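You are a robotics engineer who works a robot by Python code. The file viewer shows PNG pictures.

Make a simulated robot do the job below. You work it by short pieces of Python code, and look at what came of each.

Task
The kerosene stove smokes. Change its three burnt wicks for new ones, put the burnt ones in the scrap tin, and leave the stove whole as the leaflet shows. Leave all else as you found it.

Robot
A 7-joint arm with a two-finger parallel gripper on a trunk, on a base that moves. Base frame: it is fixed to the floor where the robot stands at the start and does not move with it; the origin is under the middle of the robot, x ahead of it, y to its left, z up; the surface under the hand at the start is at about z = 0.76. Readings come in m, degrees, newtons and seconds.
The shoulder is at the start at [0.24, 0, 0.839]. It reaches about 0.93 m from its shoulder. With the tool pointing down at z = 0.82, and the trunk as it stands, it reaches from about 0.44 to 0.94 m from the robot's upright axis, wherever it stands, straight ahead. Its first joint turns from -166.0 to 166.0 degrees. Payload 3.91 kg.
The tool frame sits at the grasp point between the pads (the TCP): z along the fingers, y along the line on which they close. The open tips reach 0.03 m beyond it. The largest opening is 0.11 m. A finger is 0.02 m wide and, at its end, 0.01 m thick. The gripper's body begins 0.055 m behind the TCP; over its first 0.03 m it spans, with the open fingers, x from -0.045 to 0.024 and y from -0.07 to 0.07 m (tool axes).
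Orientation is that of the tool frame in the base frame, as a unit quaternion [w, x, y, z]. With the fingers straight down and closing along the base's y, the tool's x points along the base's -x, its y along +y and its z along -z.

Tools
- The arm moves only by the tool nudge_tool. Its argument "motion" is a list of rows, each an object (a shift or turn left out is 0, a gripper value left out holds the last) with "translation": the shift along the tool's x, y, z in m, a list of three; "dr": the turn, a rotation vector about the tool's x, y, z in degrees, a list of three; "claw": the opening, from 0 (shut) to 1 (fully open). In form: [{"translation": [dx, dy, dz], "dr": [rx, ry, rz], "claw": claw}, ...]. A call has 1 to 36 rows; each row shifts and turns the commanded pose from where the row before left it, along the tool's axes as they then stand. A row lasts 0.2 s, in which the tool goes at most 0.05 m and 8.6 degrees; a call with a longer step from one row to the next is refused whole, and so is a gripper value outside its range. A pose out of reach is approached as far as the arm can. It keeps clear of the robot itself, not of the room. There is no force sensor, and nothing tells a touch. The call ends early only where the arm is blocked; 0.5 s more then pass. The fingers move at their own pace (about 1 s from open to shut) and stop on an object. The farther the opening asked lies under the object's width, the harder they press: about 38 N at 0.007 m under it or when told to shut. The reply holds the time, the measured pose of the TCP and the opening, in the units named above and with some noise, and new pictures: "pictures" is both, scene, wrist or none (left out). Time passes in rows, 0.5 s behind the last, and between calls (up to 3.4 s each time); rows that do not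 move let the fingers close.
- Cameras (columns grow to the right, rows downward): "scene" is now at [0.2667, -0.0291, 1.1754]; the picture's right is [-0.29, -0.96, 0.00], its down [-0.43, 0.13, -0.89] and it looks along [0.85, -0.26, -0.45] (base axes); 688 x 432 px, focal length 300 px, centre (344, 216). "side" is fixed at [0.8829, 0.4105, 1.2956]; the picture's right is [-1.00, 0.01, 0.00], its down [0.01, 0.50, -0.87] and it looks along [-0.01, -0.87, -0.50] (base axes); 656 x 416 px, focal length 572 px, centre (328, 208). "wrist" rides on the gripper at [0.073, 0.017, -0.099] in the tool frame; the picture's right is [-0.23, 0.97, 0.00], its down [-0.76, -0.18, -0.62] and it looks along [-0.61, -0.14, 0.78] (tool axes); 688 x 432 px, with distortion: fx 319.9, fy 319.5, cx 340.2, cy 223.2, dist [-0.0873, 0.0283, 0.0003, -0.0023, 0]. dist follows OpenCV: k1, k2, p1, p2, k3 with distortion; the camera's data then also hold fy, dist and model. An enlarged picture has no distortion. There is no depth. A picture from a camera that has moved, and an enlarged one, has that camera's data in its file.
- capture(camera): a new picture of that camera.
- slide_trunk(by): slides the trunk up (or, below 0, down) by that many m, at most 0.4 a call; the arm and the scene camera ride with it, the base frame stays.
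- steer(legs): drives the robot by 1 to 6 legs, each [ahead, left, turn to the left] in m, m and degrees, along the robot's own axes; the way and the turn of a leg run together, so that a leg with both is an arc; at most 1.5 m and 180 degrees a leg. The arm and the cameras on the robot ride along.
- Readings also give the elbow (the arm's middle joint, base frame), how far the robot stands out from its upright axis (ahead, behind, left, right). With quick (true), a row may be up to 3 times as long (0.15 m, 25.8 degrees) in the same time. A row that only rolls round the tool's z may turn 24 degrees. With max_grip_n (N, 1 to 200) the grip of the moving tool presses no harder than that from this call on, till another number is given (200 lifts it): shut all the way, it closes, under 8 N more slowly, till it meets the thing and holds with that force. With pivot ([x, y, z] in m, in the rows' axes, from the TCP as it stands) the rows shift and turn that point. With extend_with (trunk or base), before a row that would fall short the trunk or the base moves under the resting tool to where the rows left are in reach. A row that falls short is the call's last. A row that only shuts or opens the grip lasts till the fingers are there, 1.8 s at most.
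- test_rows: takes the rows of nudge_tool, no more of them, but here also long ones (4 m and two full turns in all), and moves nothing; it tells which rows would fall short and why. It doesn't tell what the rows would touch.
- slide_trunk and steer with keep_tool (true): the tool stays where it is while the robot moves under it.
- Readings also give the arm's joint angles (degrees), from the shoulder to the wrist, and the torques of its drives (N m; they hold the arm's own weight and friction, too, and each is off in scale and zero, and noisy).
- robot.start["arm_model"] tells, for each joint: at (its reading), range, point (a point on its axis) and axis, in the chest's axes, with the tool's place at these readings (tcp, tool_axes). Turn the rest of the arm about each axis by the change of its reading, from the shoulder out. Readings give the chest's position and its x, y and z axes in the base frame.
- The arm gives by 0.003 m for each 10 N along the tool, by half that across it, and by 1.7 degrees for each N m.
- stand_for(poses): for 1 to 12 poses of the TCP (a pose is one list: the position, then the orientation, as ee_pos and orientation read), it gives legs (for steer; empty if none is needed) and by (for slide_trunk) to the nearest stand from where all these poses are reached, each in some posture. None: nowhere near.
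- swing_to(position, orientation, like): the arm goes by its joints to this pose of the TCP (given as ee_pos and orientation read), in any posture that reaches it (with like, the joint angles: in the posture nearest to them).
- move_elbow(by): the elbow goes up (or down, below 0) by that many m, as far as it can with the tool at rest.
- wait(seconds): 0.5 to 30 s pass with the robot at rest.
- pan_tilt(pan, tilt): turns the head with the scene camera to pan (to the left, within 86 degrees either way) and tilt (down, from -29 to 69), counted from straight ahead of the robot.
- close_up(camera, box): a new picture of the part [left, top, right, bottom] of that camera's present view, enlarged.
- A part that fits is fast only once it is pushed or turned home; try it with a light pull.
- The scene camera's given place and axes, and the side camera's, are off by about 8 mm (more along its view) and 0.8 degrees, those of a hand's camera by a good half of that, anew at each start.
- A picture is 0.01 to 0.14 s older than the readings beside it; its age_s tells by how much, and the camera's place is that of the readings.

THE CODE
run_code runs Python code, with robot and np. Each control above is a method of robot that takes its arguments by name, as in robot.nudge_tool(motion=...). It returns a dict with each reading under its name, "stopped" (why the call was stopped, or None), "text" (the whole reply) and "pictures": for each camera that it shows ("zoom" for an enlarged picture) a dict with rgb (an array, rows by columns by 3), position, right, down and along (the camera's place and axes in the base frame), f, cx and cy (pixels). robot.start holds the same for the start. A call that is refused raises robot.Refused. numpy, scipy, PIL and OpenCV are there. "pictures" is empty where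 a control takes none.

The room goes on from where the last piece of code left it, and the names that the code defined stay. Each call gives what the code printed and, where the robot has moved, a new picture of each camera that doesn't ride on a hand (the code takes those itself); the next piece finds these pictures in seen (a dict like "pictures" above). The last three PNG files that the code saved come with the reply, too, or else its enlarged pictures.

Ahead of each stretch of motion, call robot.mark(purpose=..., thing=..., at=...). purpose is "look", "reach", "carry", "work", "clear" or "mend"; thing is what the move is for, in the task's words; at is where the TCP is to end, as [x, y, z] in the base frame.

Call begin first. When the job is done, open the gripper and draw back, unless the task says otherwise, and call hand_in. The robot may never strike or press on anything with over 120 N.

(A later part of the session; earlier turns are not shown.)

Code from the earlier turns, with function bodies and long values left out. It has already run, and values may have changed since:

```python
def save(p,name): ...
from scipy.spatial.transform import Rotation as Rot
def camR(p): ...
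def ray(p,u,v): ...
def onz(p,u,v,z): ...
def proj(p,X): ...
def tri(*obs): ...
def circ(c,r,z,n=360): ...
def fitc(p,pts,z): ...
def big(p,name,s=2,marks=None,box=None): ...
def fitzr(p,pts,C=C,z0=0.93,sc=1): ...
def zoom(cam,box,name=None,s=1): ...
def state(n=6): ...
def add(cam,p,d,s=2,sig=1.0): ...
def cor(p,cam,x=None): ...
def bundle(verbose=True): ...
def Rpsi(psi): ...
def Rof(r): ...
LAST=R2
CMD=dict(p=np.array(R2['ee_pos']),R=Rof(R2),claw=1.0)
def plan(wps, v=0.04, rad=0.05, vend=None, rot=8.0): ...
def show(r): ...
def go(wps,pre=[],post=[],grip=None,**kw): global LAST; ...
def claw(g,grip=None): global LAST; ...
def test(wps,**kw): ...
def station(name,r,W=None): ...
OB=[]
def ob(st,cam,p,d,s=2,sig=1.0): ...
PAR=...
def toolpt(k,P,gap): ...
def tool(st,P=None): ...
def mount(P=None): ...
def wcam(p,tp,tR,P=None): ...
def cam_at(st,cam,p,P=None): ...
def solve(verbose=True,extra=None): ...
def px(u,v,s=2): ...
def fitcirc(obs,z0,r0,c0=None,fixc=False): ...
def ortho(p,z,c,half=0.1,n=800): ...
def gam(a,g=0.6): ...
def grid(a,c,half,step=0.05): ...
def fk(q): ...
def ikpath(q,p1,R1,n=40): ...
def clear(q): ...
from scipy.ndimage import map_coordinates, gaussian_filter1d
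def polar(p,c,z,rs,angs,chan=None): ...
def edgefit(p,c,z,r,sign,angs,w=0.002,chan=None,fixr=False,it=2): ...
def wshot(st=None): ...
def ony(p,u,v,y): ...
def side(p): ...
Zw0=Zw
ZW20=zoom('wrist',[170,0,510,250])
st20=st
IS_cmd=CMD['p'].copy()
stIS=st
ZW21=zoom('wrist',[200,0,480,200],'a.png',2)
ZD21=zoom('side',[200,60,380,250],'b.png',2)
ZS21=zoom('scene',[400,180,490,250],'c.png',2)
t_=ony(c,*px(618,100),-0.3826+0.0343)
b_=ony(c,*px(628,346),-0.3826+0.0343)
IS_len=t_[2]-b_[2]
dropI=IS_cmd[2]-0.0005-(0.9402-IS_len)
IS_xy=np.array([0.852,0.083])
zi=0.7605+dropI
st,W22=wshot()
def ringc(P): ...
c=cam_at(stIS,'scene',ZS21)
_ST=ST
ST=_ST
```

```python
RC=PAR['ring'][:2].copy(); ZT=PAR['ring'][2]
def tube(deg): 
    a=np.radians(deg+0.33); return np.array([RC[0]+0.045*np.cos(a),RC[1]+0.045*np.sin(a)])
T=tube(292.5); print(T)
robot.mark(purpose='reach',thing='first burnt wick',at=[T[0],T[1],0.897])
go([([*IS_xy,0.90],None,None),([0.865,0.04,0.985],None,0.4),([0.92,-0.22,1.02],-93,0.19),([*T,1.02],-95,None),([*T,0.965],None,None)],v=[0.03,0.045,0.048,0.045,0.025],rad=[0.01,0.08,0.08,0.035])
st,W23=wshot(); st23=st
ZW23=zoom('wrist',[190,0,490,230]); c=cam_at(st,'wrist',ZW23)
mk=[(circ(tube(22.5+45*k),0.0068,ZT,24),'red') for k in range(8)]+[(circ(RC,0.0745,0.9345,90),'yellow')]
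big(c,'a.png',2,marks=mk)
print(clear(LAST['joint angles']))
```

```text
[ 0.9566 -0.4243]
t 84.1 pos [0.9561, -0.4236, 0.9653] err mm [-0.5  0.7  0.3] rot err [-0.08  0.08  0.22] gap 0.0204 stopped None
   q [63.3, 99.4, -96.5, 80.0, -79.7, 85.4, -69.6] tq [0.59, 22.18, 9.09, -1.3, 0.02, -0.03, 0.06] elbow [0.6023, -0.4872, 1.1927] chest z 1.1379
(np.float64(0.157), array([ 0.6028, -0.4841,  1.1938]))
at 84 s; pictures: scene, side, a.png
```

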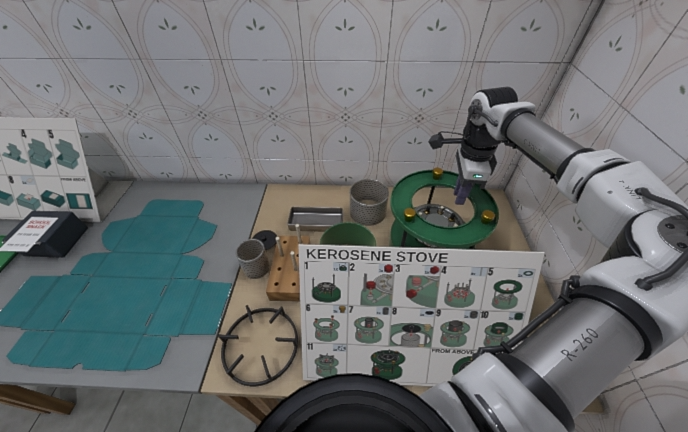

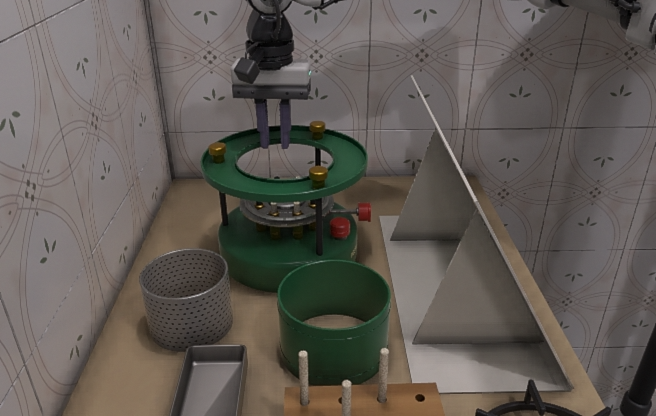

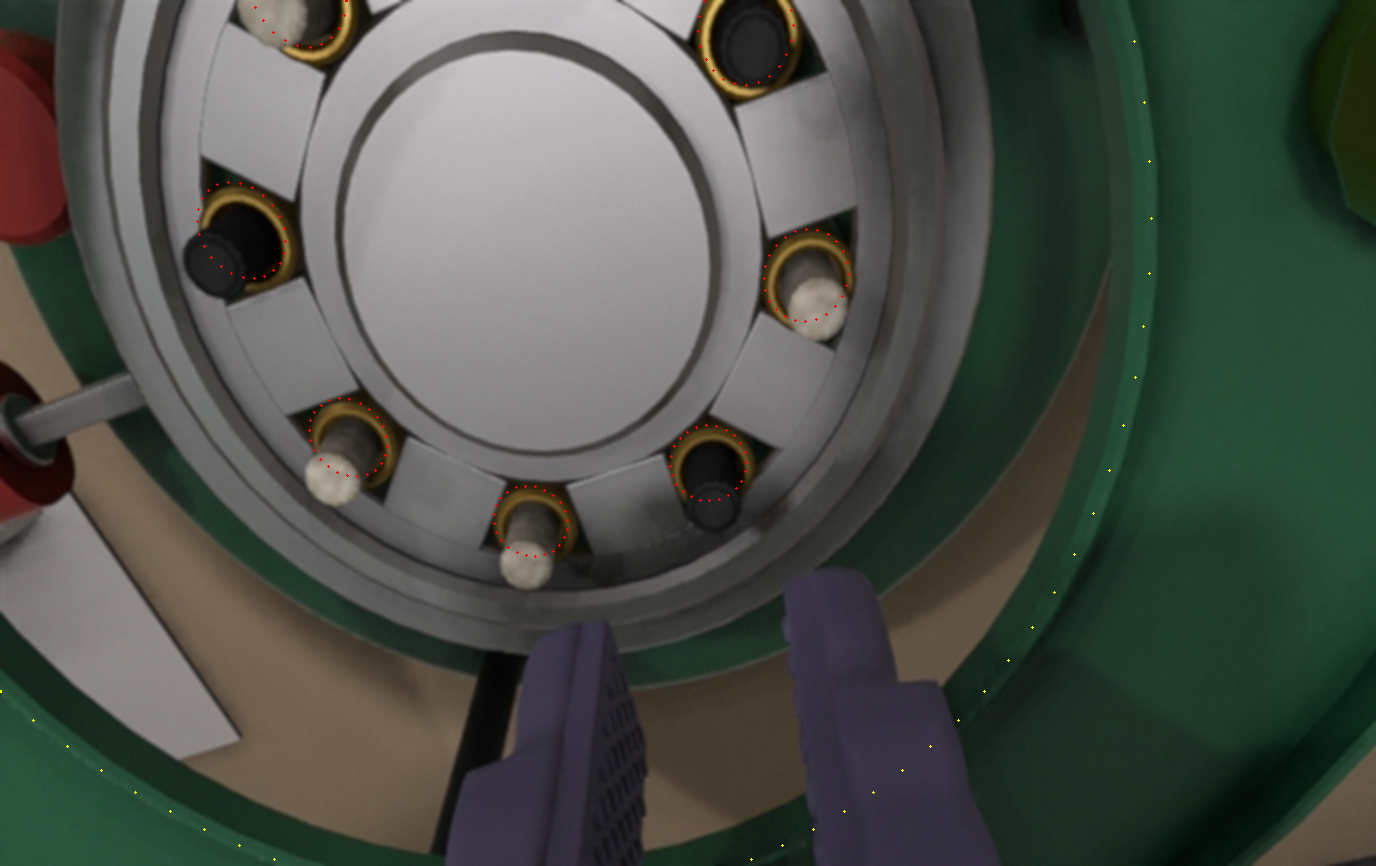

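```python
from scipy.optimize import minimize
from scipy.ndimage import gaussian_filter
def brass(p):
    a=p['rgb'].astype(float); return np.clip(a[...,0]*0.6+a[...,1]*0.4-a[...,2]*1.25,0,None)*(a[...,0]>a[...,1])*(a[...,1]>0.55*a[...,0])
def locate(p,st,ks=range(8),r=0.0066,sz=0.001,name=None):
    tp,tR=ST[st]['p'],ST[st]['R']; B=brass(p); X=np.vstack([circ(tube(22.5+45*k),r,ZT,48) for k in ks]); d=np.zeros(3)
    for sg in (5,2,1):
        G=gaussian_filter(B,sg); G=np.sqrt(G/G.max())
        def f(x):
            U=proj(wcam(p,tp+x*1e-3,tR),X); v=map_coordinates(G,[U[:,1],U[:,0]],order=1,cval=0)
            return -v.sum()+0.5*(x[2]*1e-3/sz)**2*0.3
        s=minimize(f,d,method='Nelder-Mead',options=dict(xatol=0.01,fatol=1e-4,initial_simplex=d+np.vstack([np.zeros(3),np.eye(3)*0.6]))); d=s.x
    pos=tp+d*1e-3; c=wcam(p,pos,tR)
    print('true tool',pos,'vs reading mm',d.round(1),'vs CMD mm',((pos-CMD['p'])*1000).round(1))
    if name: big(c,name,2,marks=[(X[::2],'red')])
    return pos,c
pos,c=locate(ZW23,st23,name='a.png')
print('wick top',onz(c,*px(714,508),0.8795))
```

```text
true tool [ 0.9559 -0.4222  0.9653] vs reading mm [-0.2  1.4  0. ] vs CMD mm [-0.7  2.1  0.3]
wick top [ 0.9568 -0.4241  0.8795]
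at 84 s; pictures: a.png
```

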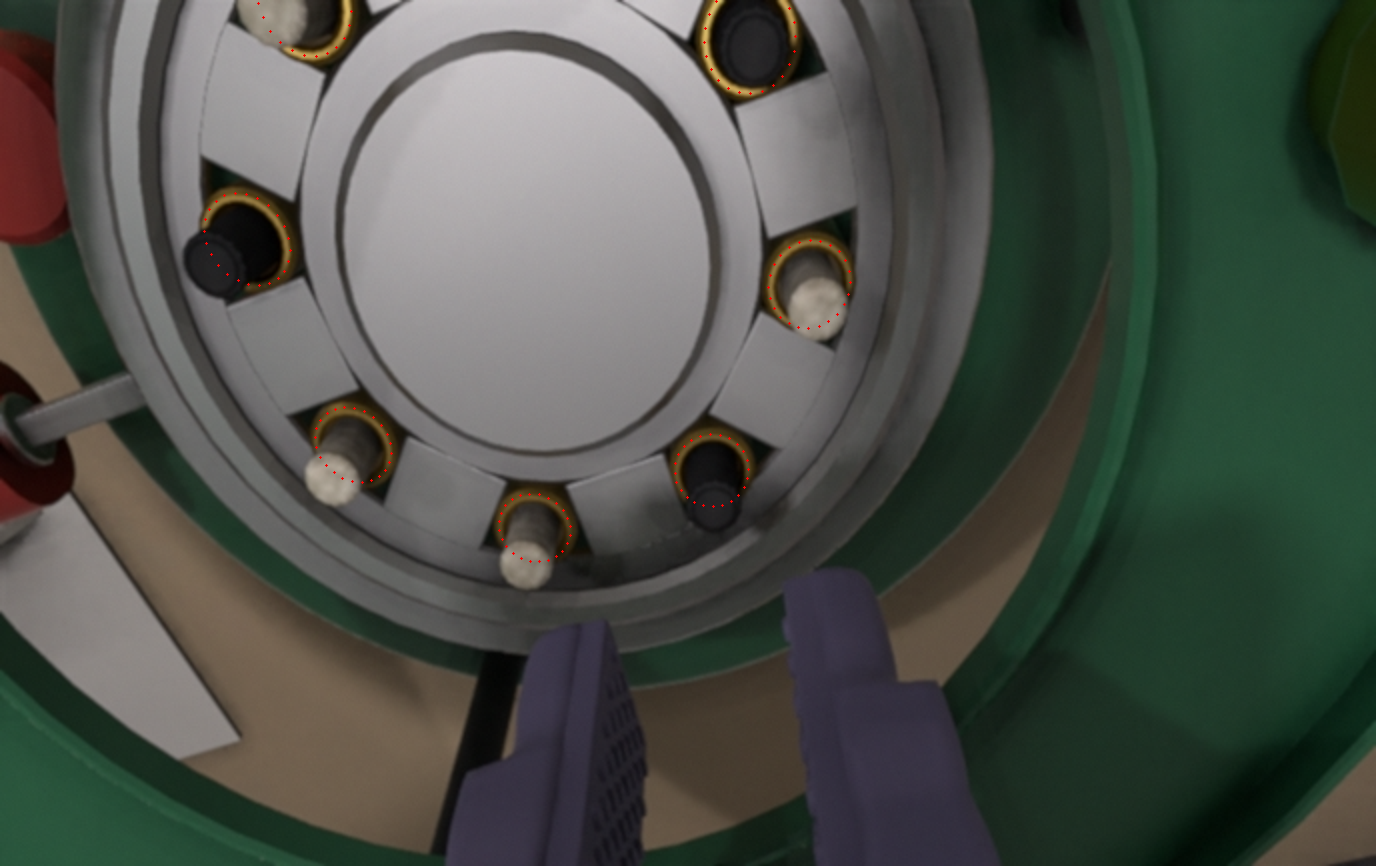

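```python
go([([T[0]+0.0007,T[1]-0.001,0.94],None,None),([T[0]+0.0007,T[1]-0.001,0.8978],None,None)],v=0.022,rad=0.005)
st,_=wshot()
Z=zoom('wrist',[170,0,490,240]); pos,c=locate(Z,st,ks=[0,3,4,5,6,7],name='a.png')
Zd=zoom('side',[205,100,345,190],'b.png',2)
print(clear(LAST['joint angles']))
```

```text
t 85.2 pos [0.9571, -0.4239, 0.8958] err mm [-0.2  1.4 -2. ] rot err [-0.08  0.08  0.22] gap 0.0204 stopped None
   q [62.6, 94.3, -100.8, 79.5, -83.8, 80.3, -69.3] tq [0.29, 23.34, 9.28, -0.72, -0.07, 0.02, 0.02] elbow [0.6036, -0.486, 1.1597] chest z 1.1379
true tool [ 0.9569 -0.4233  0.8969] vs reading mm [-0.2  0.6  1.1] vs CMD mm [-0.3  2.  -0.9]
(np.float64(0.109), array([ 0.6078, -0.4852,  1.1594]))
at 85 s; pictures: scene, side, a.png, b.png
```

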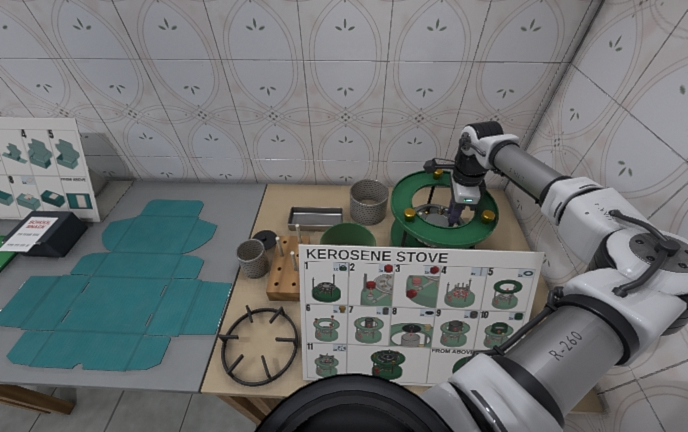

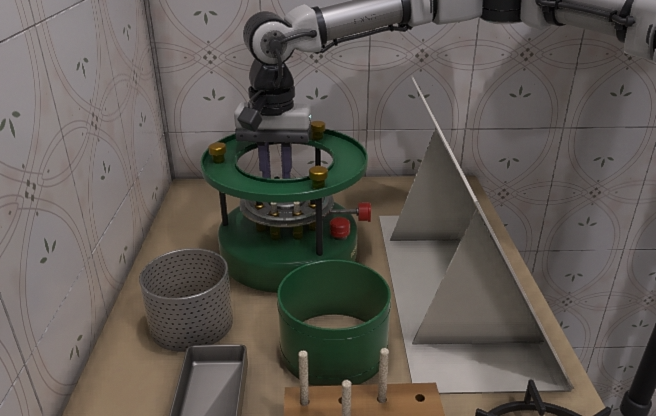

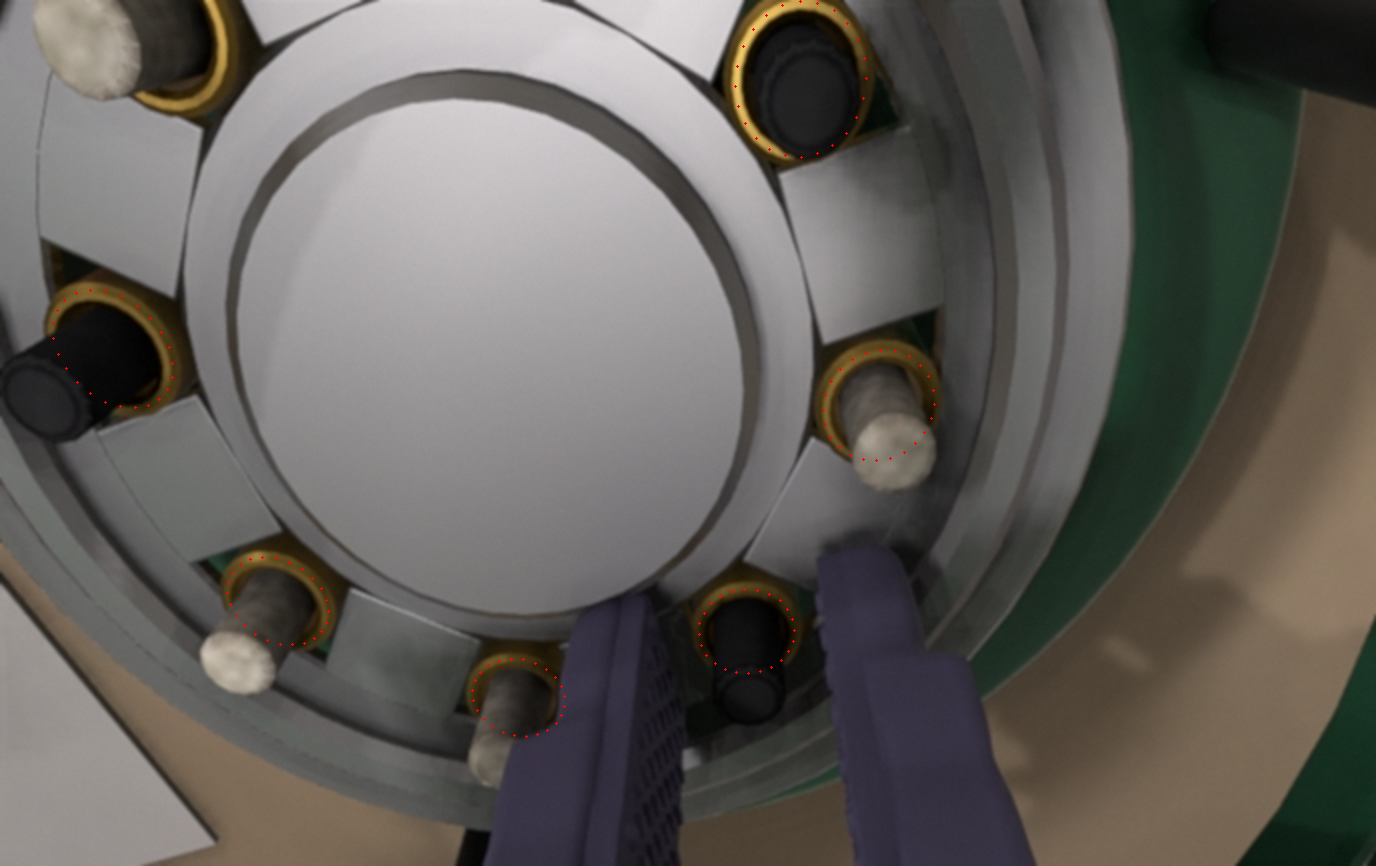

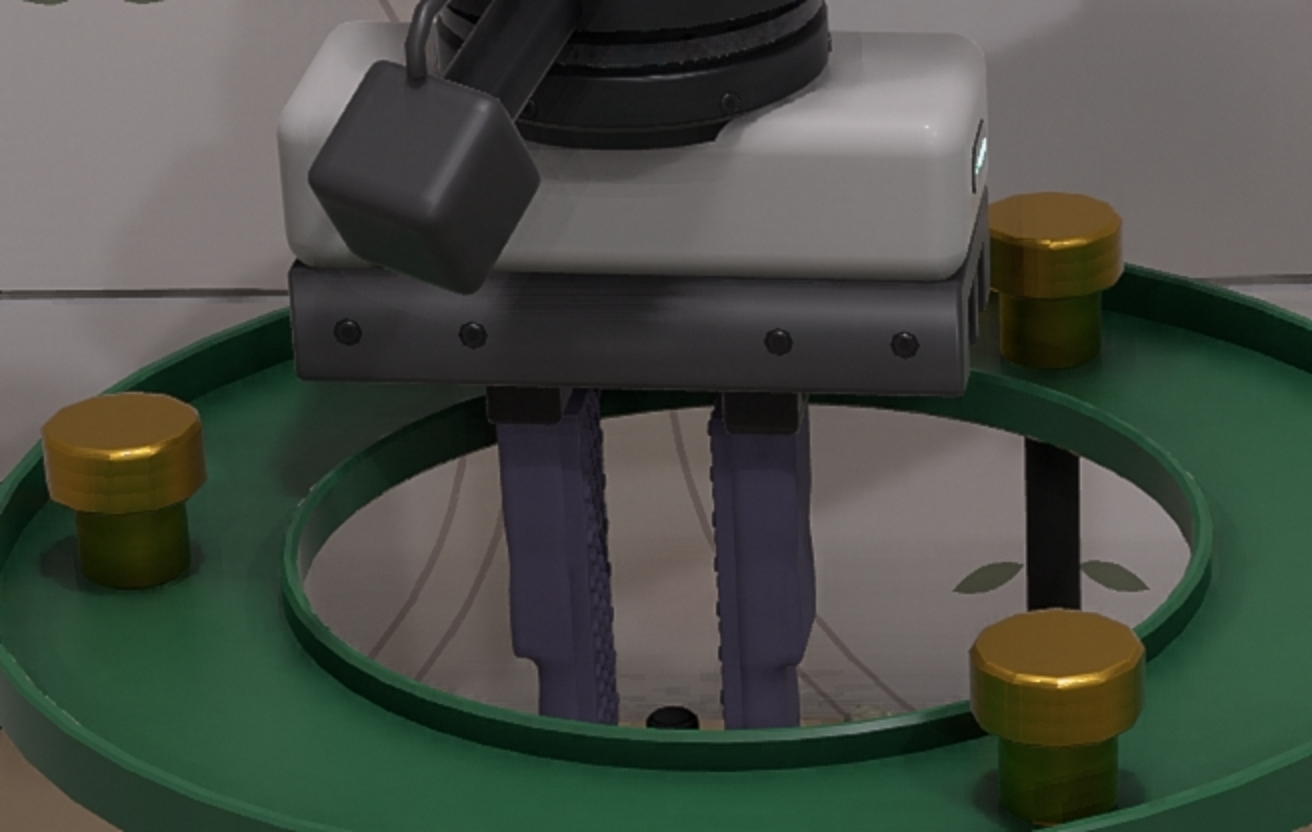

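```python
claw(0.0,grip=25)
robot.mark(purpose='work',thing='first burnt wick, pulled out of its tube',at=[T[0],T[1],1.10])
p0=CMD['p'].copy()
go([(p0+[0,0,0.015],None,None)],v=0.006)
st,_=wshot()
Z=zoom('wrist',[170,0,490,240]); pos,c=locate(Z,st,ks=[0,3,4,5,6,7],name='a.png')
Zd=zoom('side',[205,100,345,190],'b.png',2)
```

```text
t 86.4 pos [0.9565, -0.4252, 0.8969] err mm [-0.8  0.1 -0.9] rot err [-0.08  0.08  0.22] gap 0.0076 stopped None
   q [62.6, 94.3, -100.8, 79.5, -83.8, 80.3, -69.4] tq [0.57, 23.63, 9.13, -1.03, 0.02, 0.02, 0.03] elbow [0.6036, -0.486, 1.1597] chest z 1.1378
t 87.5 pos [0.9572, -0.4235, 0.9117] err mm [-0.1  1.8 -1.1] rot err [-0.08  0.08  0.22] gap 0.0076 stopped None
   q [62.8, 95.5, -99.8, 79.8, -82.9, 81.4, -69.4] tq [0.4, 23.24, 9.56, -1.78, 0.19, 0.13, -0.04] elbow [0.6074, -0.4863, 1.1663] chest z 1.1378
true tool [ 0.9569 -0.4237  0.9126] vs reading mm [-0.3 -0.2  0.9] vs CMD mm [-0.4  1.6 -0.2]
at 88 s; pictures: scene, side, a.png, b.png
```

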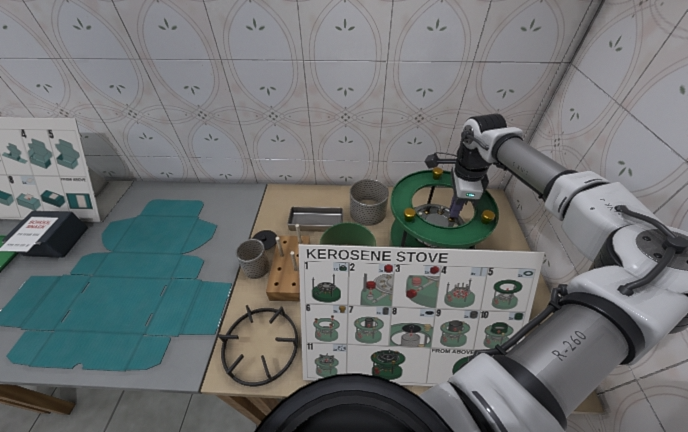

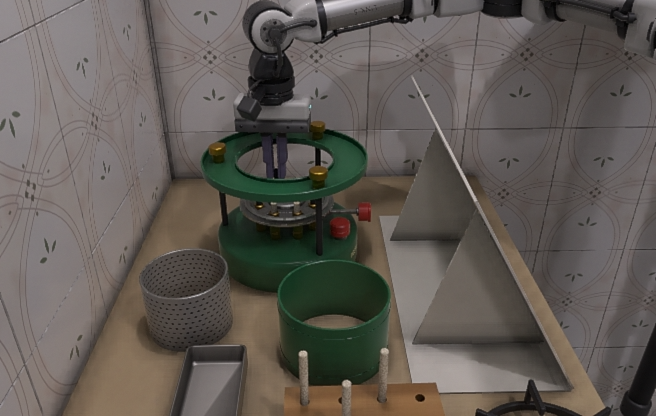

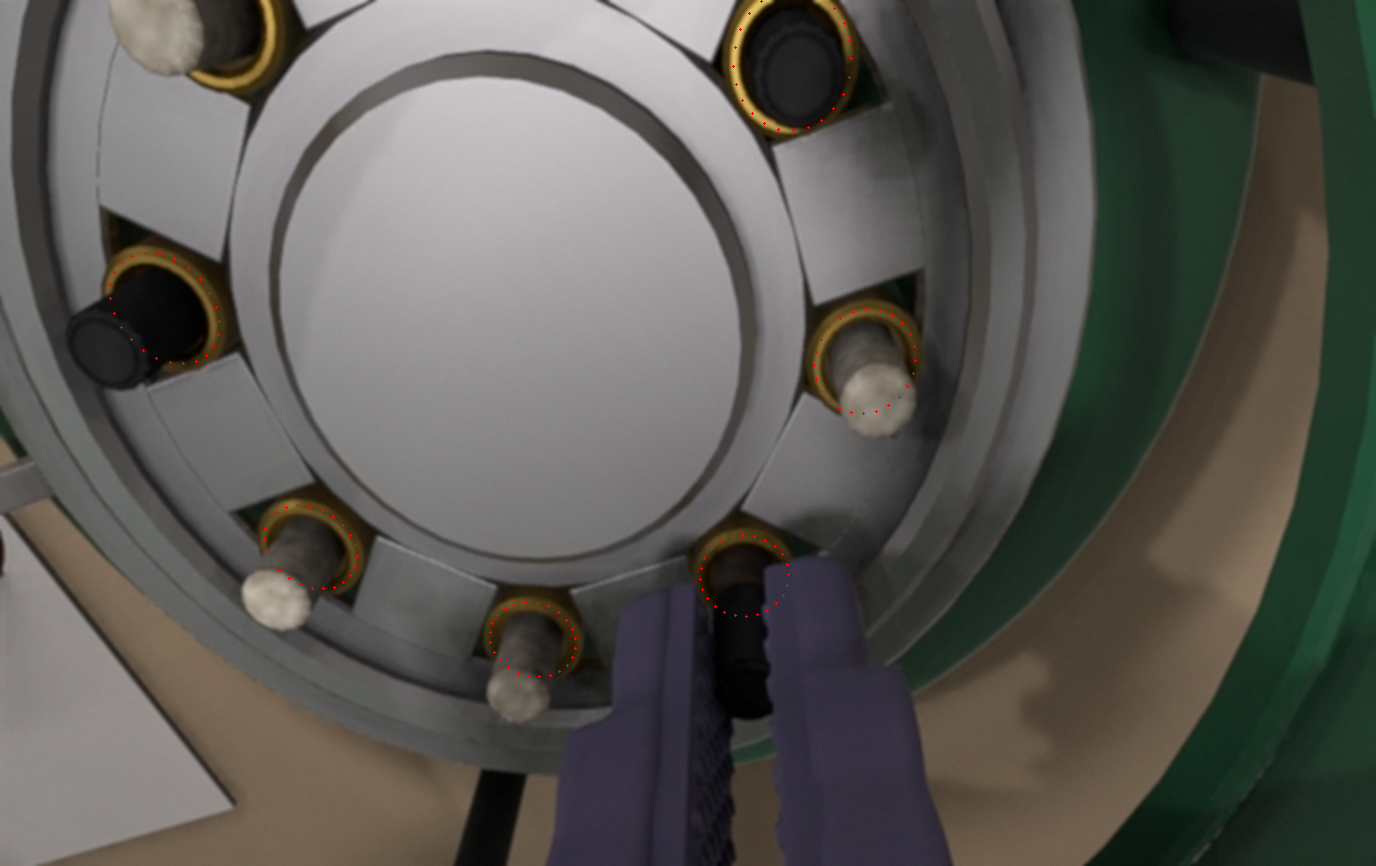

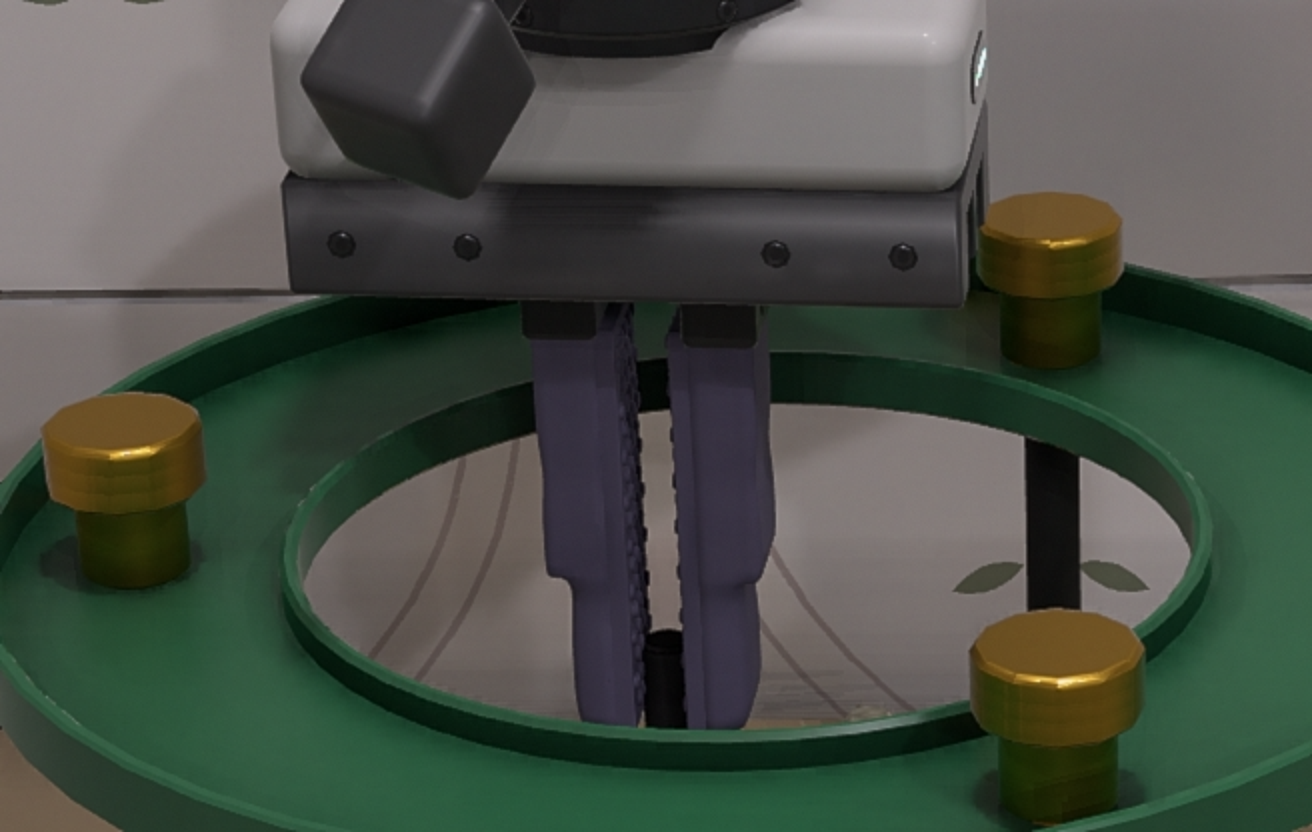

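```python
go([(p0+[0,0,0.11],None,None),(p0+[0,0,0.205],None,None)],v=[0.03,0.045],rad=0.0)
st,W=wshot(); stB1=st
ZB1=zoom('wrist',[250,30,430,200],'a.png',2)
ZDb=zoom('side',[200,30,350,160],'b.png',2)
# obstacles: cylinders (x,y,r,z0,z1), boxes (lo,hi)
CYL={'plate':(0.9388,-0.3825,0.126,0.92,0.937),'tank':(0.9388,-0.3825,0.112,0.76,0.83),'N0':(1.0382,-0.3814,0.0138,0.93,0.9545),'N120':(0.8885,-0.2963,0.0138,0.93,0.9545),'N240':(0.8896,-0.469,0.0138,0.93,0.9545),
 'osleeve':(1.068,-0.213,0.057,0.76,0.848),'casing':(0.872,-0.16,0.071,0.76,0.854),'isleeve':(0.851,0.084,0.035,0.76,0.842),'lid':(0.94,0.083,0.037,0.76,0.785),
 'wA':(0.8219,-0.032,0.0045,0.76,0.8745),'wB':(0.8629,0.011,0.0045,0.76,0.8745),'wC':(0.9059,-0.0299,0.0045,0.76,0.8745),'trivet':(0.651,0.027,0.083,0.76,0.805)}
BOX={'block':([0.756,-0.056,0.76],[0.928,0.034,0.805]),'tin':([0.979,-0.135,0.76],[1.052,0.022,0.79]),'leaftop':([0.71,-0.515,0.76],[0.738,-0.078,1.028]),'gusset':([0.738,-0.47,0.76],[0.765,-0.15,0.93]),'wall':([1.185,-1,0],[2,1,3]),'wallR':([-1,-2,0],[2,-0.665,3]),'table':([0.55,-0.7,0.7],[1.2,0.6,0.76])}
def boxpts(lo,hi,n=5):
    g=np.stack(np.meshgrid(*[np.linspace(a,b,n) for a,b in zip(lo,hi)]),-1).reshape(-1,3); return g
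def sdf(X):
    out={}
    for k,(x,y,r,z0,z1) in CYL.items():
        a=np.hypot(X[:,0]-x,X[:,1]-y)-r; b=np.maximum(z0-X[:,2],X[:,2]-z1); out[k]=np.hypot(np.maximum(a,0),np.maximum(b,0))+np.minimum(np.maximum(a,b),0)
    for k,(lo,hi) in BOX.items():
        d=np.maximum(np.array(lo)-X,X-np.array(hi)); out[k]=np.linalg.norm(np.maximum(d,0),axis=1)+np.minimum(d.max(1),0)
    return out
def check(wps,held=None,skip=(),thr=0.03,**kw):
    rows,_=plan(wps,**kw); p,R=CMD['p'].copy(),CMD['R'].copy(); q=np.array(LAST['joint angles'],float); best={}
    for i,row in enumerate(rows):
        p=p+R@row['translation']; R=R@Rot.from_rotvec(row['dr'],degrees=True).as_matrix(); g=row['claw']*0.055
        q=ikpath(q,p,R,n=2); P=fk(q)[2]
        parts={'fing':(boxpts([-.01,-g-.015,-.055],[.01,g+.015,.03]),0),'body':(np.vstack([boxpts([-.024,-.058,-.11],[.024,.058,-.055],7),boxpts([-.045,-.025,-.11],[-.024,.025,-.07])]),0),'cam':(np.array([[.08,.015,-.108]]),0.027),'neck':(np.c_[np.zeros((5,2)),np.linspace(-.21,-.14,5)],0.05)}
        if held is not None: parts['held']=held
        parts={k:(p+x@R.T,r) for k,(x,r) in parts.items()}
        parts['arm']=(np.vstack([np.linspace(P[1],P[3],15),np.linspace(P[3],P[5],15)]),0.048); parts['elbow']=(P[3][None],0.06)
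        for k,(X,r) in parts.items():
            for o,d in sdf(X).items():
                if (k,o) in skip: continue
                if d.min()-r<best.get((k,o),(9,))[0]: best[(k,o)]=(round(float(d.min()-r),3),i)
    print(len(rows),'rows; end q',q.round(0),{k:v for k,v in best.items() if v[0]<thr})
    print(robot.test_rows(motion=rows[:36])['text'])
def lean(psi,az,t):
    # tool leaning (hand displaced) toward azimuth az by t degrees
    a=np.radians(az); ax=np.array([-np.sin(a),np.cos(a),0]); return Rot.from_rotvec(ax*np.radians(t)).as_matrix()@Rpsi(psi)
WICK=(np.c_[np.zeros((8,2)),np.linspace(0.03,0.128,8)],0.0045)
Rt=lean(-95,-95,40); end=np.array([1.026,0.004,0.7705]); pt=end-Rt[:,2]*0.128; print(pt)
check([([1.0,-0.20,1.09],lean(-95,-95,15),None),(pt+[0,0,0.07],Rt,None),(pt,None,None)],held=WICK,v=[0.048,0.048,0.025],rad=[0.07,0.04],skip=[('held','tin')])
```

```text
t 89.3 pos [0.9555, -0.4225, 1.1029] err mm [-1.8  2.8  0.1] rot err [-0.08  0.08  0.22] gap 0.0076 stopped None
   q [61.9, 109.1, -89.0, 73.3, -72.0, 96.3, -72.8] tq [-0.18, 22.74, 8.52, -2.87, 0.11, 0.14, -0.03] elbow [0.6007, -0.4684, 1.2602] chest z 1.1378
[ 1.0188 -0.078   0.8686]
13 rows; end q [ 42.  77. -91.  77. -69.  62. -59.] {('held', 'plate'): (0.028, 2), ('held', 'table'): (0.006, 12), ('arm', 'leaftop'): (-0.022, 12), ('elbow', 'leaftop'): (-0.027, 12)}
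every row is in reach
at 89 s; pictures: scene, side, a.png, b.png
```

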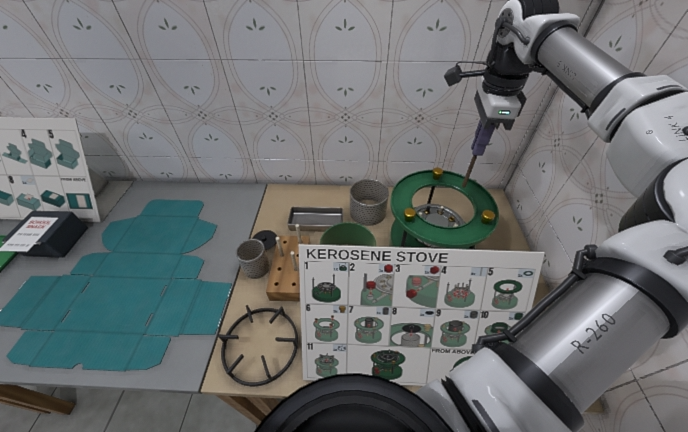

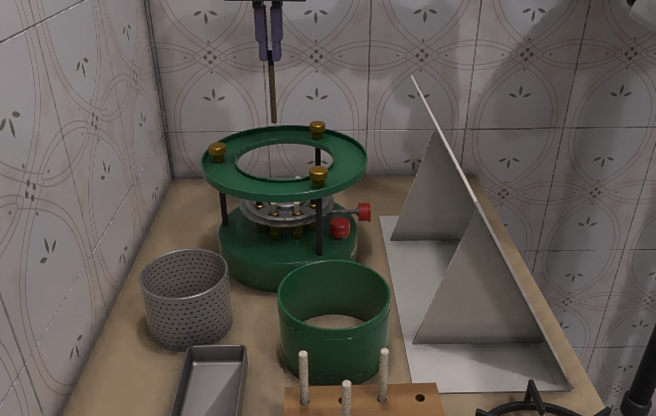

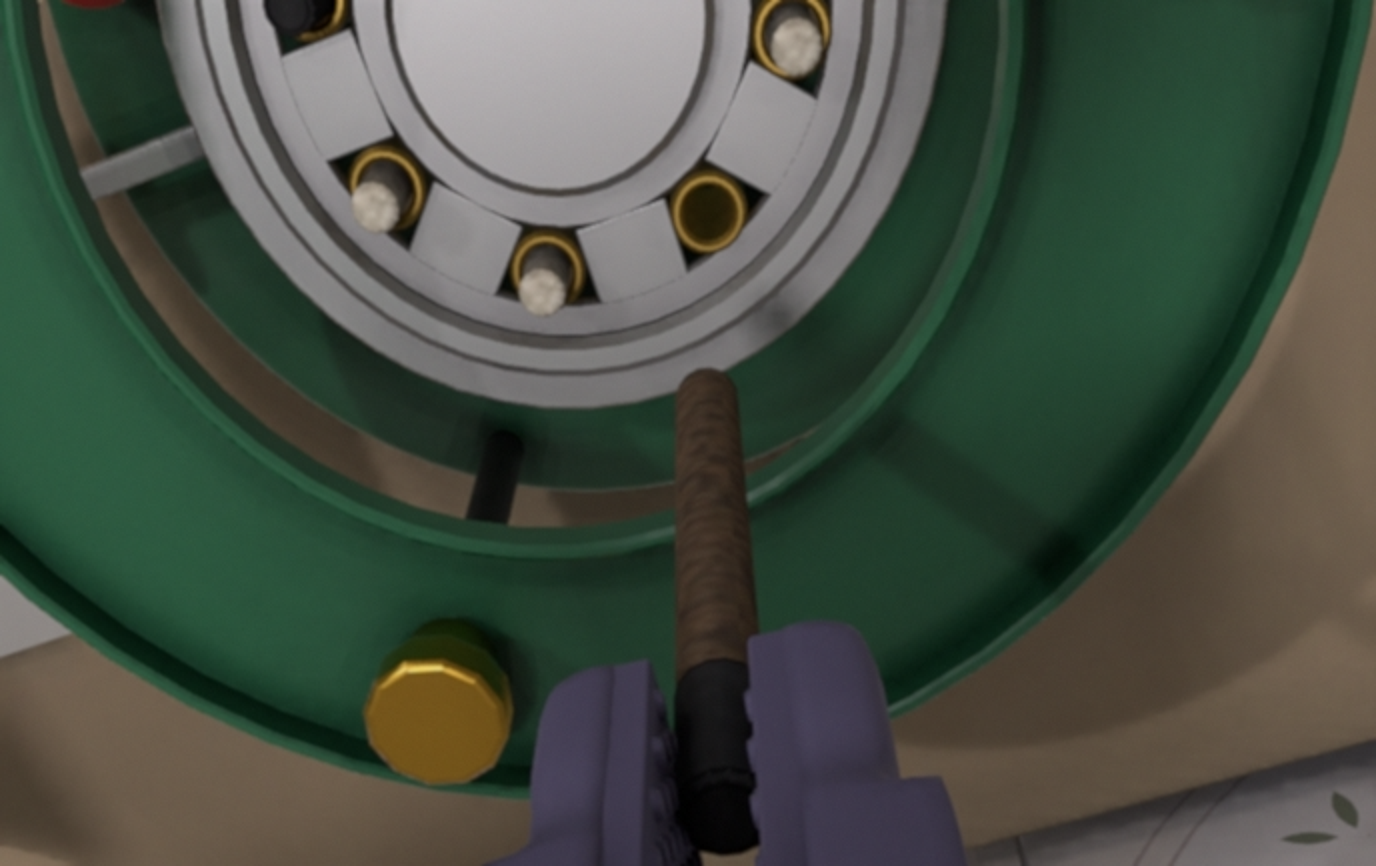

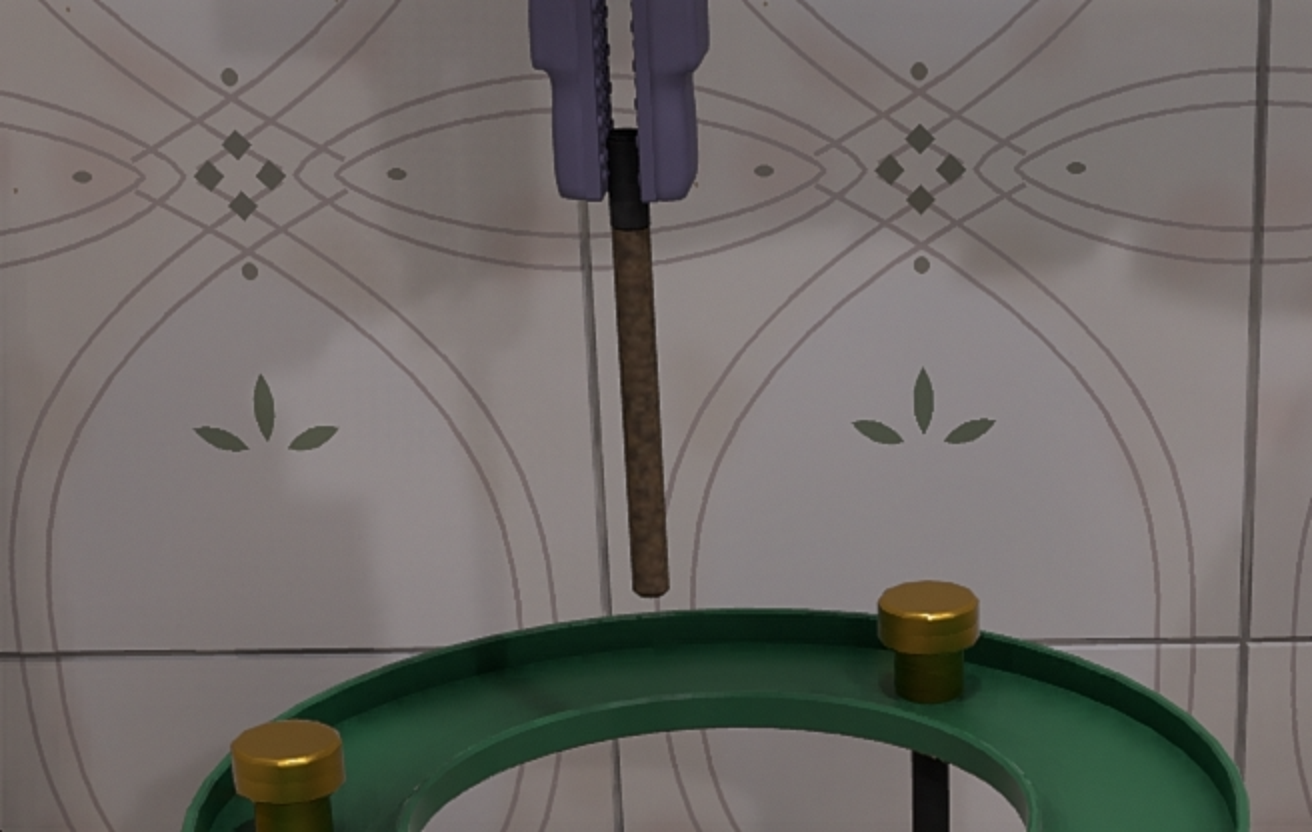

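```python
c=side(ZDb); print('wick end',ony(c,*px(651,594),-0.4235),'top',ony(c,*px(622,131),-0.4235))
def swivel(q):
    P=fk(q)[2]; a=P[5]-P[1]; a/=np.linalg.norm(a); h=np.cross(a,[0,0,1]); h/=np.linalg.norm(h); u=np.cross(h,a); e=P[3]-P[1]
    return np.degrees(np.arctan2(e@u,e@h)).round(1)
H=[[63.8,122.6,-62.1,86.6,-55.3,115.2,-140.9],[61.5,107.0,-90.5,91.0,-72.9,89.3,-61.3],[61.2,102.8,-94.9,91.5,-77.2,84.9,-60.4],[61.4,106.8,-90.6,89.7,-72.9,89.4,-61.4],[58.8,121.6,-106.9,89.7,-57.0,75.8,-67.7],[18.7,99.9,-91.5,132.1,-83.6,82.2,22.7],[15.9,122.0,-102.4,132.0,-71.8,60.6,17.6],[12.4,103.2,-112.7,130.4,-94.4,64.3,26.3],[11.0,100.7,-116.2,129.1,-98.3,63.0,27.5],[75.5,103.4,-91.6,103.1,-77.3,85.2,-63.3],[64.7,102.1,-93.5,87.8,-77.5,87.0,-67.9],[64.6,99.3,-96.2,88.5,-80.3,83.9,-67.4],[64.3,108.0,-88.0,84.0,-72.2,93.5,-69.7],[31.6,90.9,-101.7,59.4,-83.1,80.2,-63.1],[75.0,101.9,-94.7,103.5,-79.3,82.7,-62.9],[75.0,110.6,-84.0,97.7,-68.6,93.1,-65.9],[43.4,96.3,-102.1,112.3,-88.5,76.1,57.4],[64.7,96.6,-87.2,87.8,-83.5,92.9,-67.1],[63.2,114.3,-103.7,87.0,-64.4,78.6,-72.2],[10.7,93.2,-109.5,79.4,-83.1,71.3,-23.4],[64.4,104.5,-97.5,87.9,-74.8,83.3,-68.9],[64.1,109.5,-92.5,84.7,-70.1,89.4,-70.5],[16.6,96.8,-105.6,99.8,-85.6,73.4,-8.8],[63.3,99.4,-96.5,80.0,-79.7,85.4,-69.6],[62.6,94.3,-100.8,79.5,-83.8,80.3,-69.3],[61.9,109.1,-89.0,73.3,-72.0,96.3,-72.8]]
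for a,b in zip(H,H[1:]):
    p,R,_,_=fk(b); m=ikpath(a,p,R,20); print(swivel(a),'->',swivel(b),' min-norm',swivel(m), p.round(2))
for az,t,endp in [(95,35,[1.026,-0.117,0.7705]),(105,40,[1.033,-0.117,0.7705]),(-100,30,[1.026,0.004,0.7705])]:
    Rt=lean(-95,az,t); pt=np.array(endp)-Rt[:,2]*0.128; print(az,t,pt)
    check([([1.0,-0.17,1.10],lean(-95,az,12),None),(pt+[0,0,0.07],Rt,None),(pt,None,None)],held=WICK,v=[0.048,0.048,0.025],rad=[0.07,0.04],skip=[('held','tin')],thr=0.06)
```

```text
wick end [ 0.9558 -0.4235  0.9731] top [ 0.9564 -0.4235  1.0836]
6.3 -> 12.6  min-norm 21.7 [ 0.94 -0.32  1.04]
12.6 -> 12.6  min-norm 12.6 [ 0.94 -0.33  0.99]
12.6 -> 12.4  min-norm 12.5 [ 0.94 -0.33  1.04]
12.4 -> 33.8  min-norm 12.5 [ 0.94 -0.33  1.04]
33.8 -> 9.7  min-norm 35.4 [0.65 0.08 0.95]
9.7 -> 34.0  min-norm 9.7 [0.65 0.08 0.95]
34.0 -> 22.1  min-norm 33.7 [0.65 0.08 0.84]
22.1 -> 21.9  min-norm 21.8 [0.65 0.08 0.82]
21.9 -> 11.5  min-norm 26.8 [ 0.87 -0.38  1.  ]
11.5 -> 10.9  min-norm 10.9 [ 0.94 -0.38  1.  ]
10.9 -> 10.9  min-norm 10.9 [ 0.94 -0.38  0.96]
10.9 -> 10.8  min-norm 10.9 [ 0.94 -0.38  1.08]
10.8 -> 10.6  min-norm 10.3 [ 1.07 -0.21  0.88]
10.6 -> 12.2  min-norm 13.0 [ 0.87 -0.38  0.97]
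12.2 -> 12.1  min-norm 12.3 [ 0.87 -0.38  1.09]
12.1 -> 12.0  min-norm 24.7 [ 0.86 -0.09  0.88]
12.0 -> 2.6  min-norm 7.6 [ 0.94 -0.38  1.  ]
2.6 -> 26.4  min-norm 2.5 [ 0.94 -0.38  1.02]
26.4 -> 17.2  min-norm 25.7 [0.94 0.09 0.83]
17.2 -> 15.4  min-norm 18.7 [ 0.94 -0.38  0.99]
15.4 -> 15.2  min-norm 15.4 [ 0.94 -0.38  1.06]
15.2 -> 15.3  min-norm 17.8 [0.85 0.09 0.87]
15.3 -> 11.0  min-norm 15.8 [ 0.96 -0.42  0.97]
11.0 -> 11.1  min-norm 11.0 [ 0.96 -0.42  0.9 ]
11.1 -> 10.9  min-norm 11.0 [ 0.96 -0.42  1.1 ]
95 35 [ 1.0196 -0.0439  0.8754]
13 rows; end q [   4.   96. -118.   60.  -93.   96.  -30.] {('fing', 'tin'): (0.054, 12), ('held', 'plate'): (0.033, 3), ('held', 'N0'): (0.056, 1), ('held', 'osleeve'): (0.035, 8), ('held', 'table'): (0.006, 12)}
every row is in reach
105 40 [ 1.0117 -0.0375  0.8686]
14 rows; end q [   3.   97. -120.   67.  -99.   94.  -22.] {('fing', 'tin'): (0.046, 13), ('body', 'wC'): (0.049, 13), ('held', 'plate'): (0.033, 3), ('held', 'N0'): (0.055, 1), ('held', 'osleeve'): (0.032, 9), ('held', 'table'): (0.006, 13)}
every row is in reach
-100 30 [ 1.0149 -0.059   0.8814]
13 rows; end q [ 39.  84. -95.  81. -75.  61. -48.] {('held', 'plate'): (0.033, 2), ('held', 'table'): (0.006, 12), ('arm', 'leaftop'): (0.018, 12), ('elbow', 'leaftop'): (0.01, 12)}
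every row is in reach
at 89 s; pictures: scene, side
```

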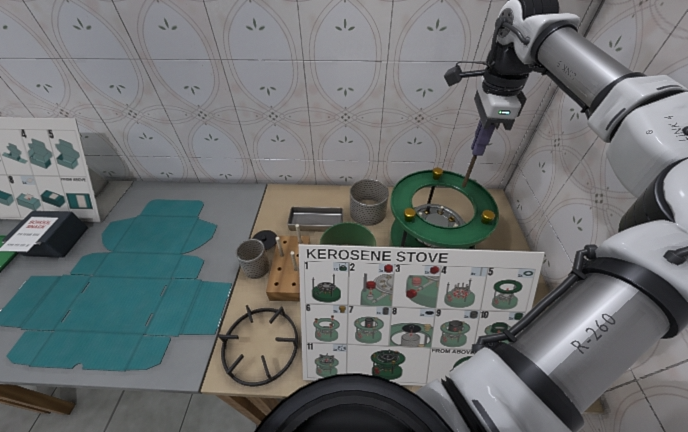

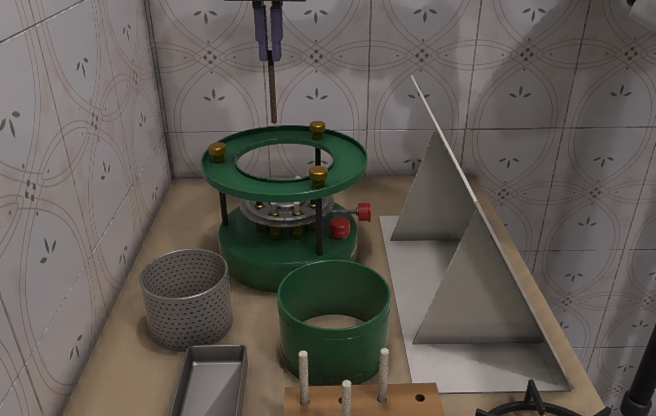

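```python
WICK=(np.c_[np.zeros((8,2)),np.linspace(0.03,0.13,8)],0.0045)
Rt=lean(-90,100,37); pt=np.array([1.032,-0.114,0.7695])-Rt[:,2]*0.130
robot.mark(purpose='carry',thing='first burnt wick, to the scrap tin',at=pt.round(3).tolist())
wps=[([1.0,-0.16,1.10],lean(-92,100,14),None),(pt+[0,0,0.085],Rt,None),(pt+[0,0,0.04],None,None)]
check(wps,held=WICK,v=[0.048,0.048,0.03],rad=[0.07,0.03],skip=[('held','tin')])
go(wps,v=[0.048,0.048,0.03],rad=[0.07,0.03])
print(clear(LAST['joint angles']),swivel(LAST['joint angles']))
st,W=wshot(); big(W,'a.png',2)
Zd=zoom('side',[140,280,320,416],'b.png',1)
```

```text
12 rows; end q [   4.  100. -117.   64.  -94.   98.  -33.] {}
every row is in reach
t 92.1 pos [1.0177, -0.0347, 0.9113] err mm [-0.7  2.3 -2. ] rot err [-0.    0.1   0.31] gap 0.0076 stopped None
   q [3.7, 99.5, -116.8, 64.2, -94.5, 97.7, -33.2] tq [1.08, 26.31, 6.78, -3.19, -0.62, 0.53, 0.03] elbow [0.7677, -0.1762, 1.1843] chest z 1.1379
(np.float64(0.149), array([ 0.7696, -0.1731,  1.1827])) 27.8
at 92 s; pictures: scene, side, a.png, b.png
```

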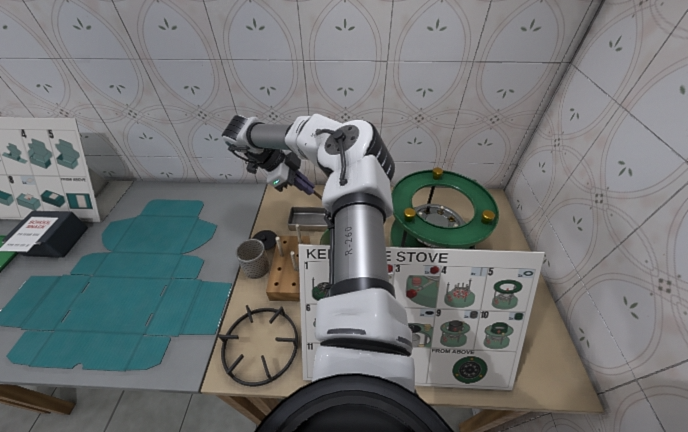

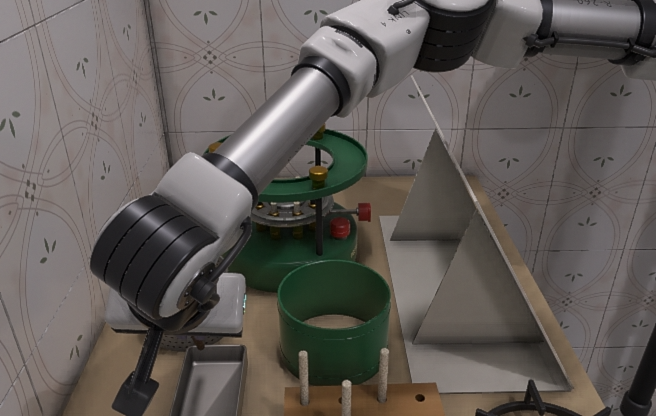

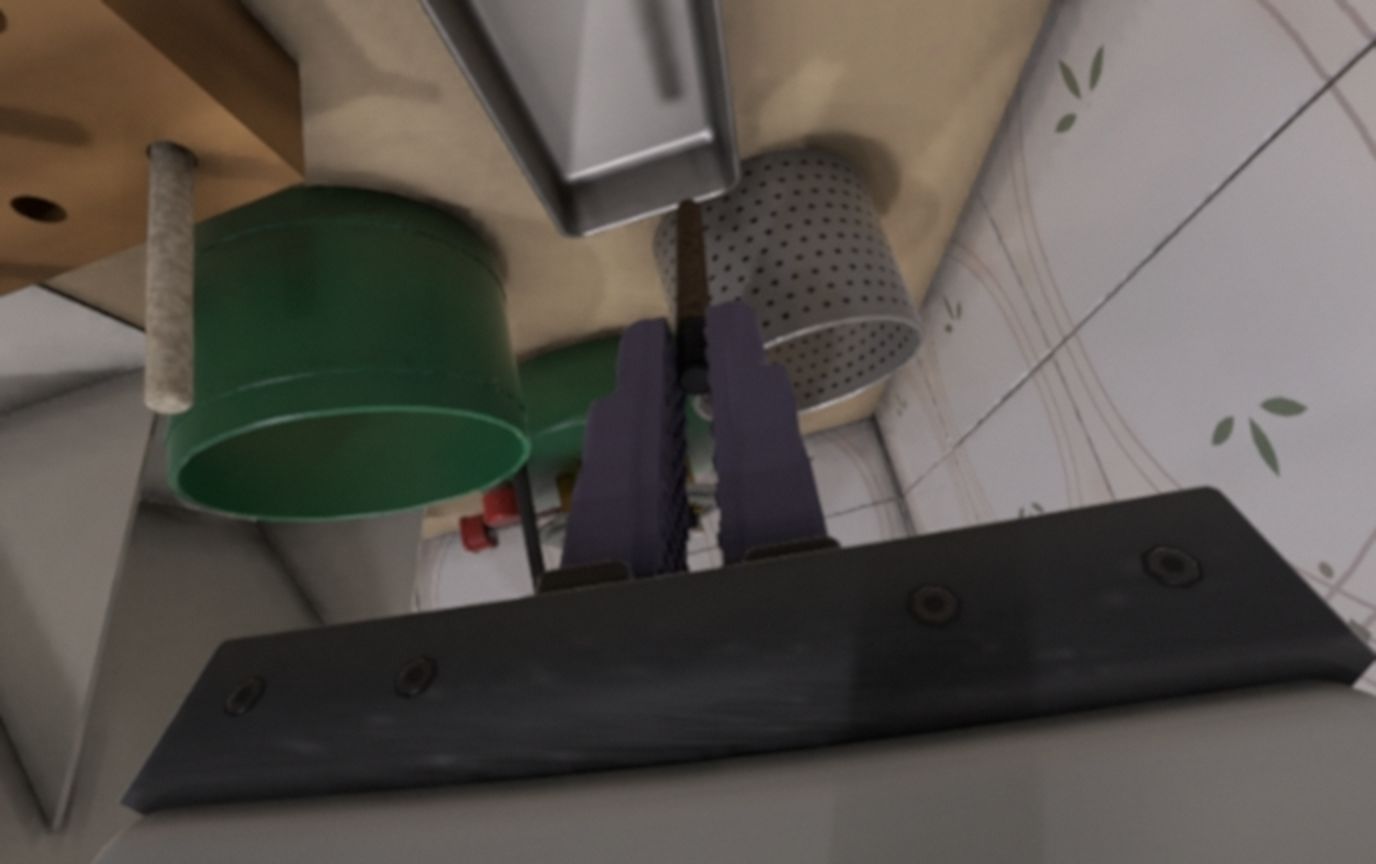

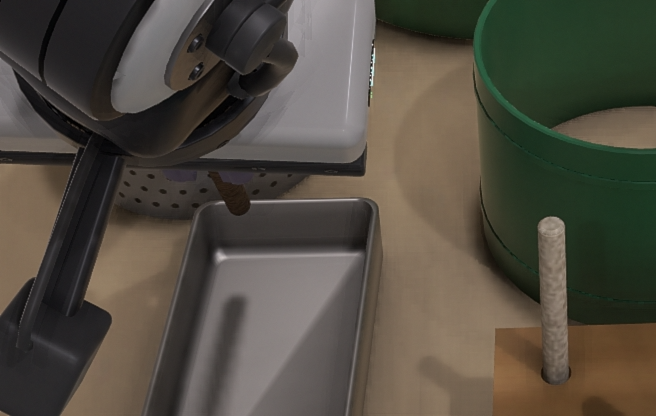

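```python
Rt=lean(-90,100,43); pt=np.array([1.032,-0.115,0.7705])-Rt[:,2]*0.130
check([(pt,Rt,None)],held=WICK,v=0.02,skip=[('held','tin')],thr=0.04)
go([(pt,Rt,None)],v=0.02)
robot.mark(purpose='clear',thing='first burnt wick',at=pt.round(3).tolist())
claw(0.22)
st,W=wshot(); big(W,'a.png',2)
print(clear(LAST['joint angles']),swivel(LAST['joint angles']))
```

```text
4 rows; end q [  -1.   94. -121.   58.  -98.   98.  -32.] {('held', 'table'): (0.006, 3)}
every row is in reach
t 93.2 pos [1.0137, -0.0273, 0.865] err mm [-2.9  0.4 -0.6] rot err [0.03 0.06 0.15] gap 0.0076 stopped None
   q [-1.6, 94.5, -121.3, 59.1, -98.0, 98.1, -31.2] tq [0.84, 25.88, 5.23, -3.88, -0.89, 0.56, -0.02] elbow [0.7708, -0.1449, 1.1469] chest z 1.1379
t 94.0 pos [1.0138, -0.0276, 0.8649] err mm [-2.8  0.1 -0.7] rot err [0.04 0.   0.  ] gap 0.0245 stopped None
   q [-1.6, 94.5, -121.3, 59.1, -98.0, 98.1, -31.2] tq [0.56, 26.6, 6.2, -3.74, -0.69, 0.64, 0.01] elbow [0.7678, -0.144, 1.1496] chest z 1.1378
(np.float64(0.12), array([ 0.7698, -0.1412,  1.1489])) 29.9
at 94 s; pictures: scene, side, a.png
```

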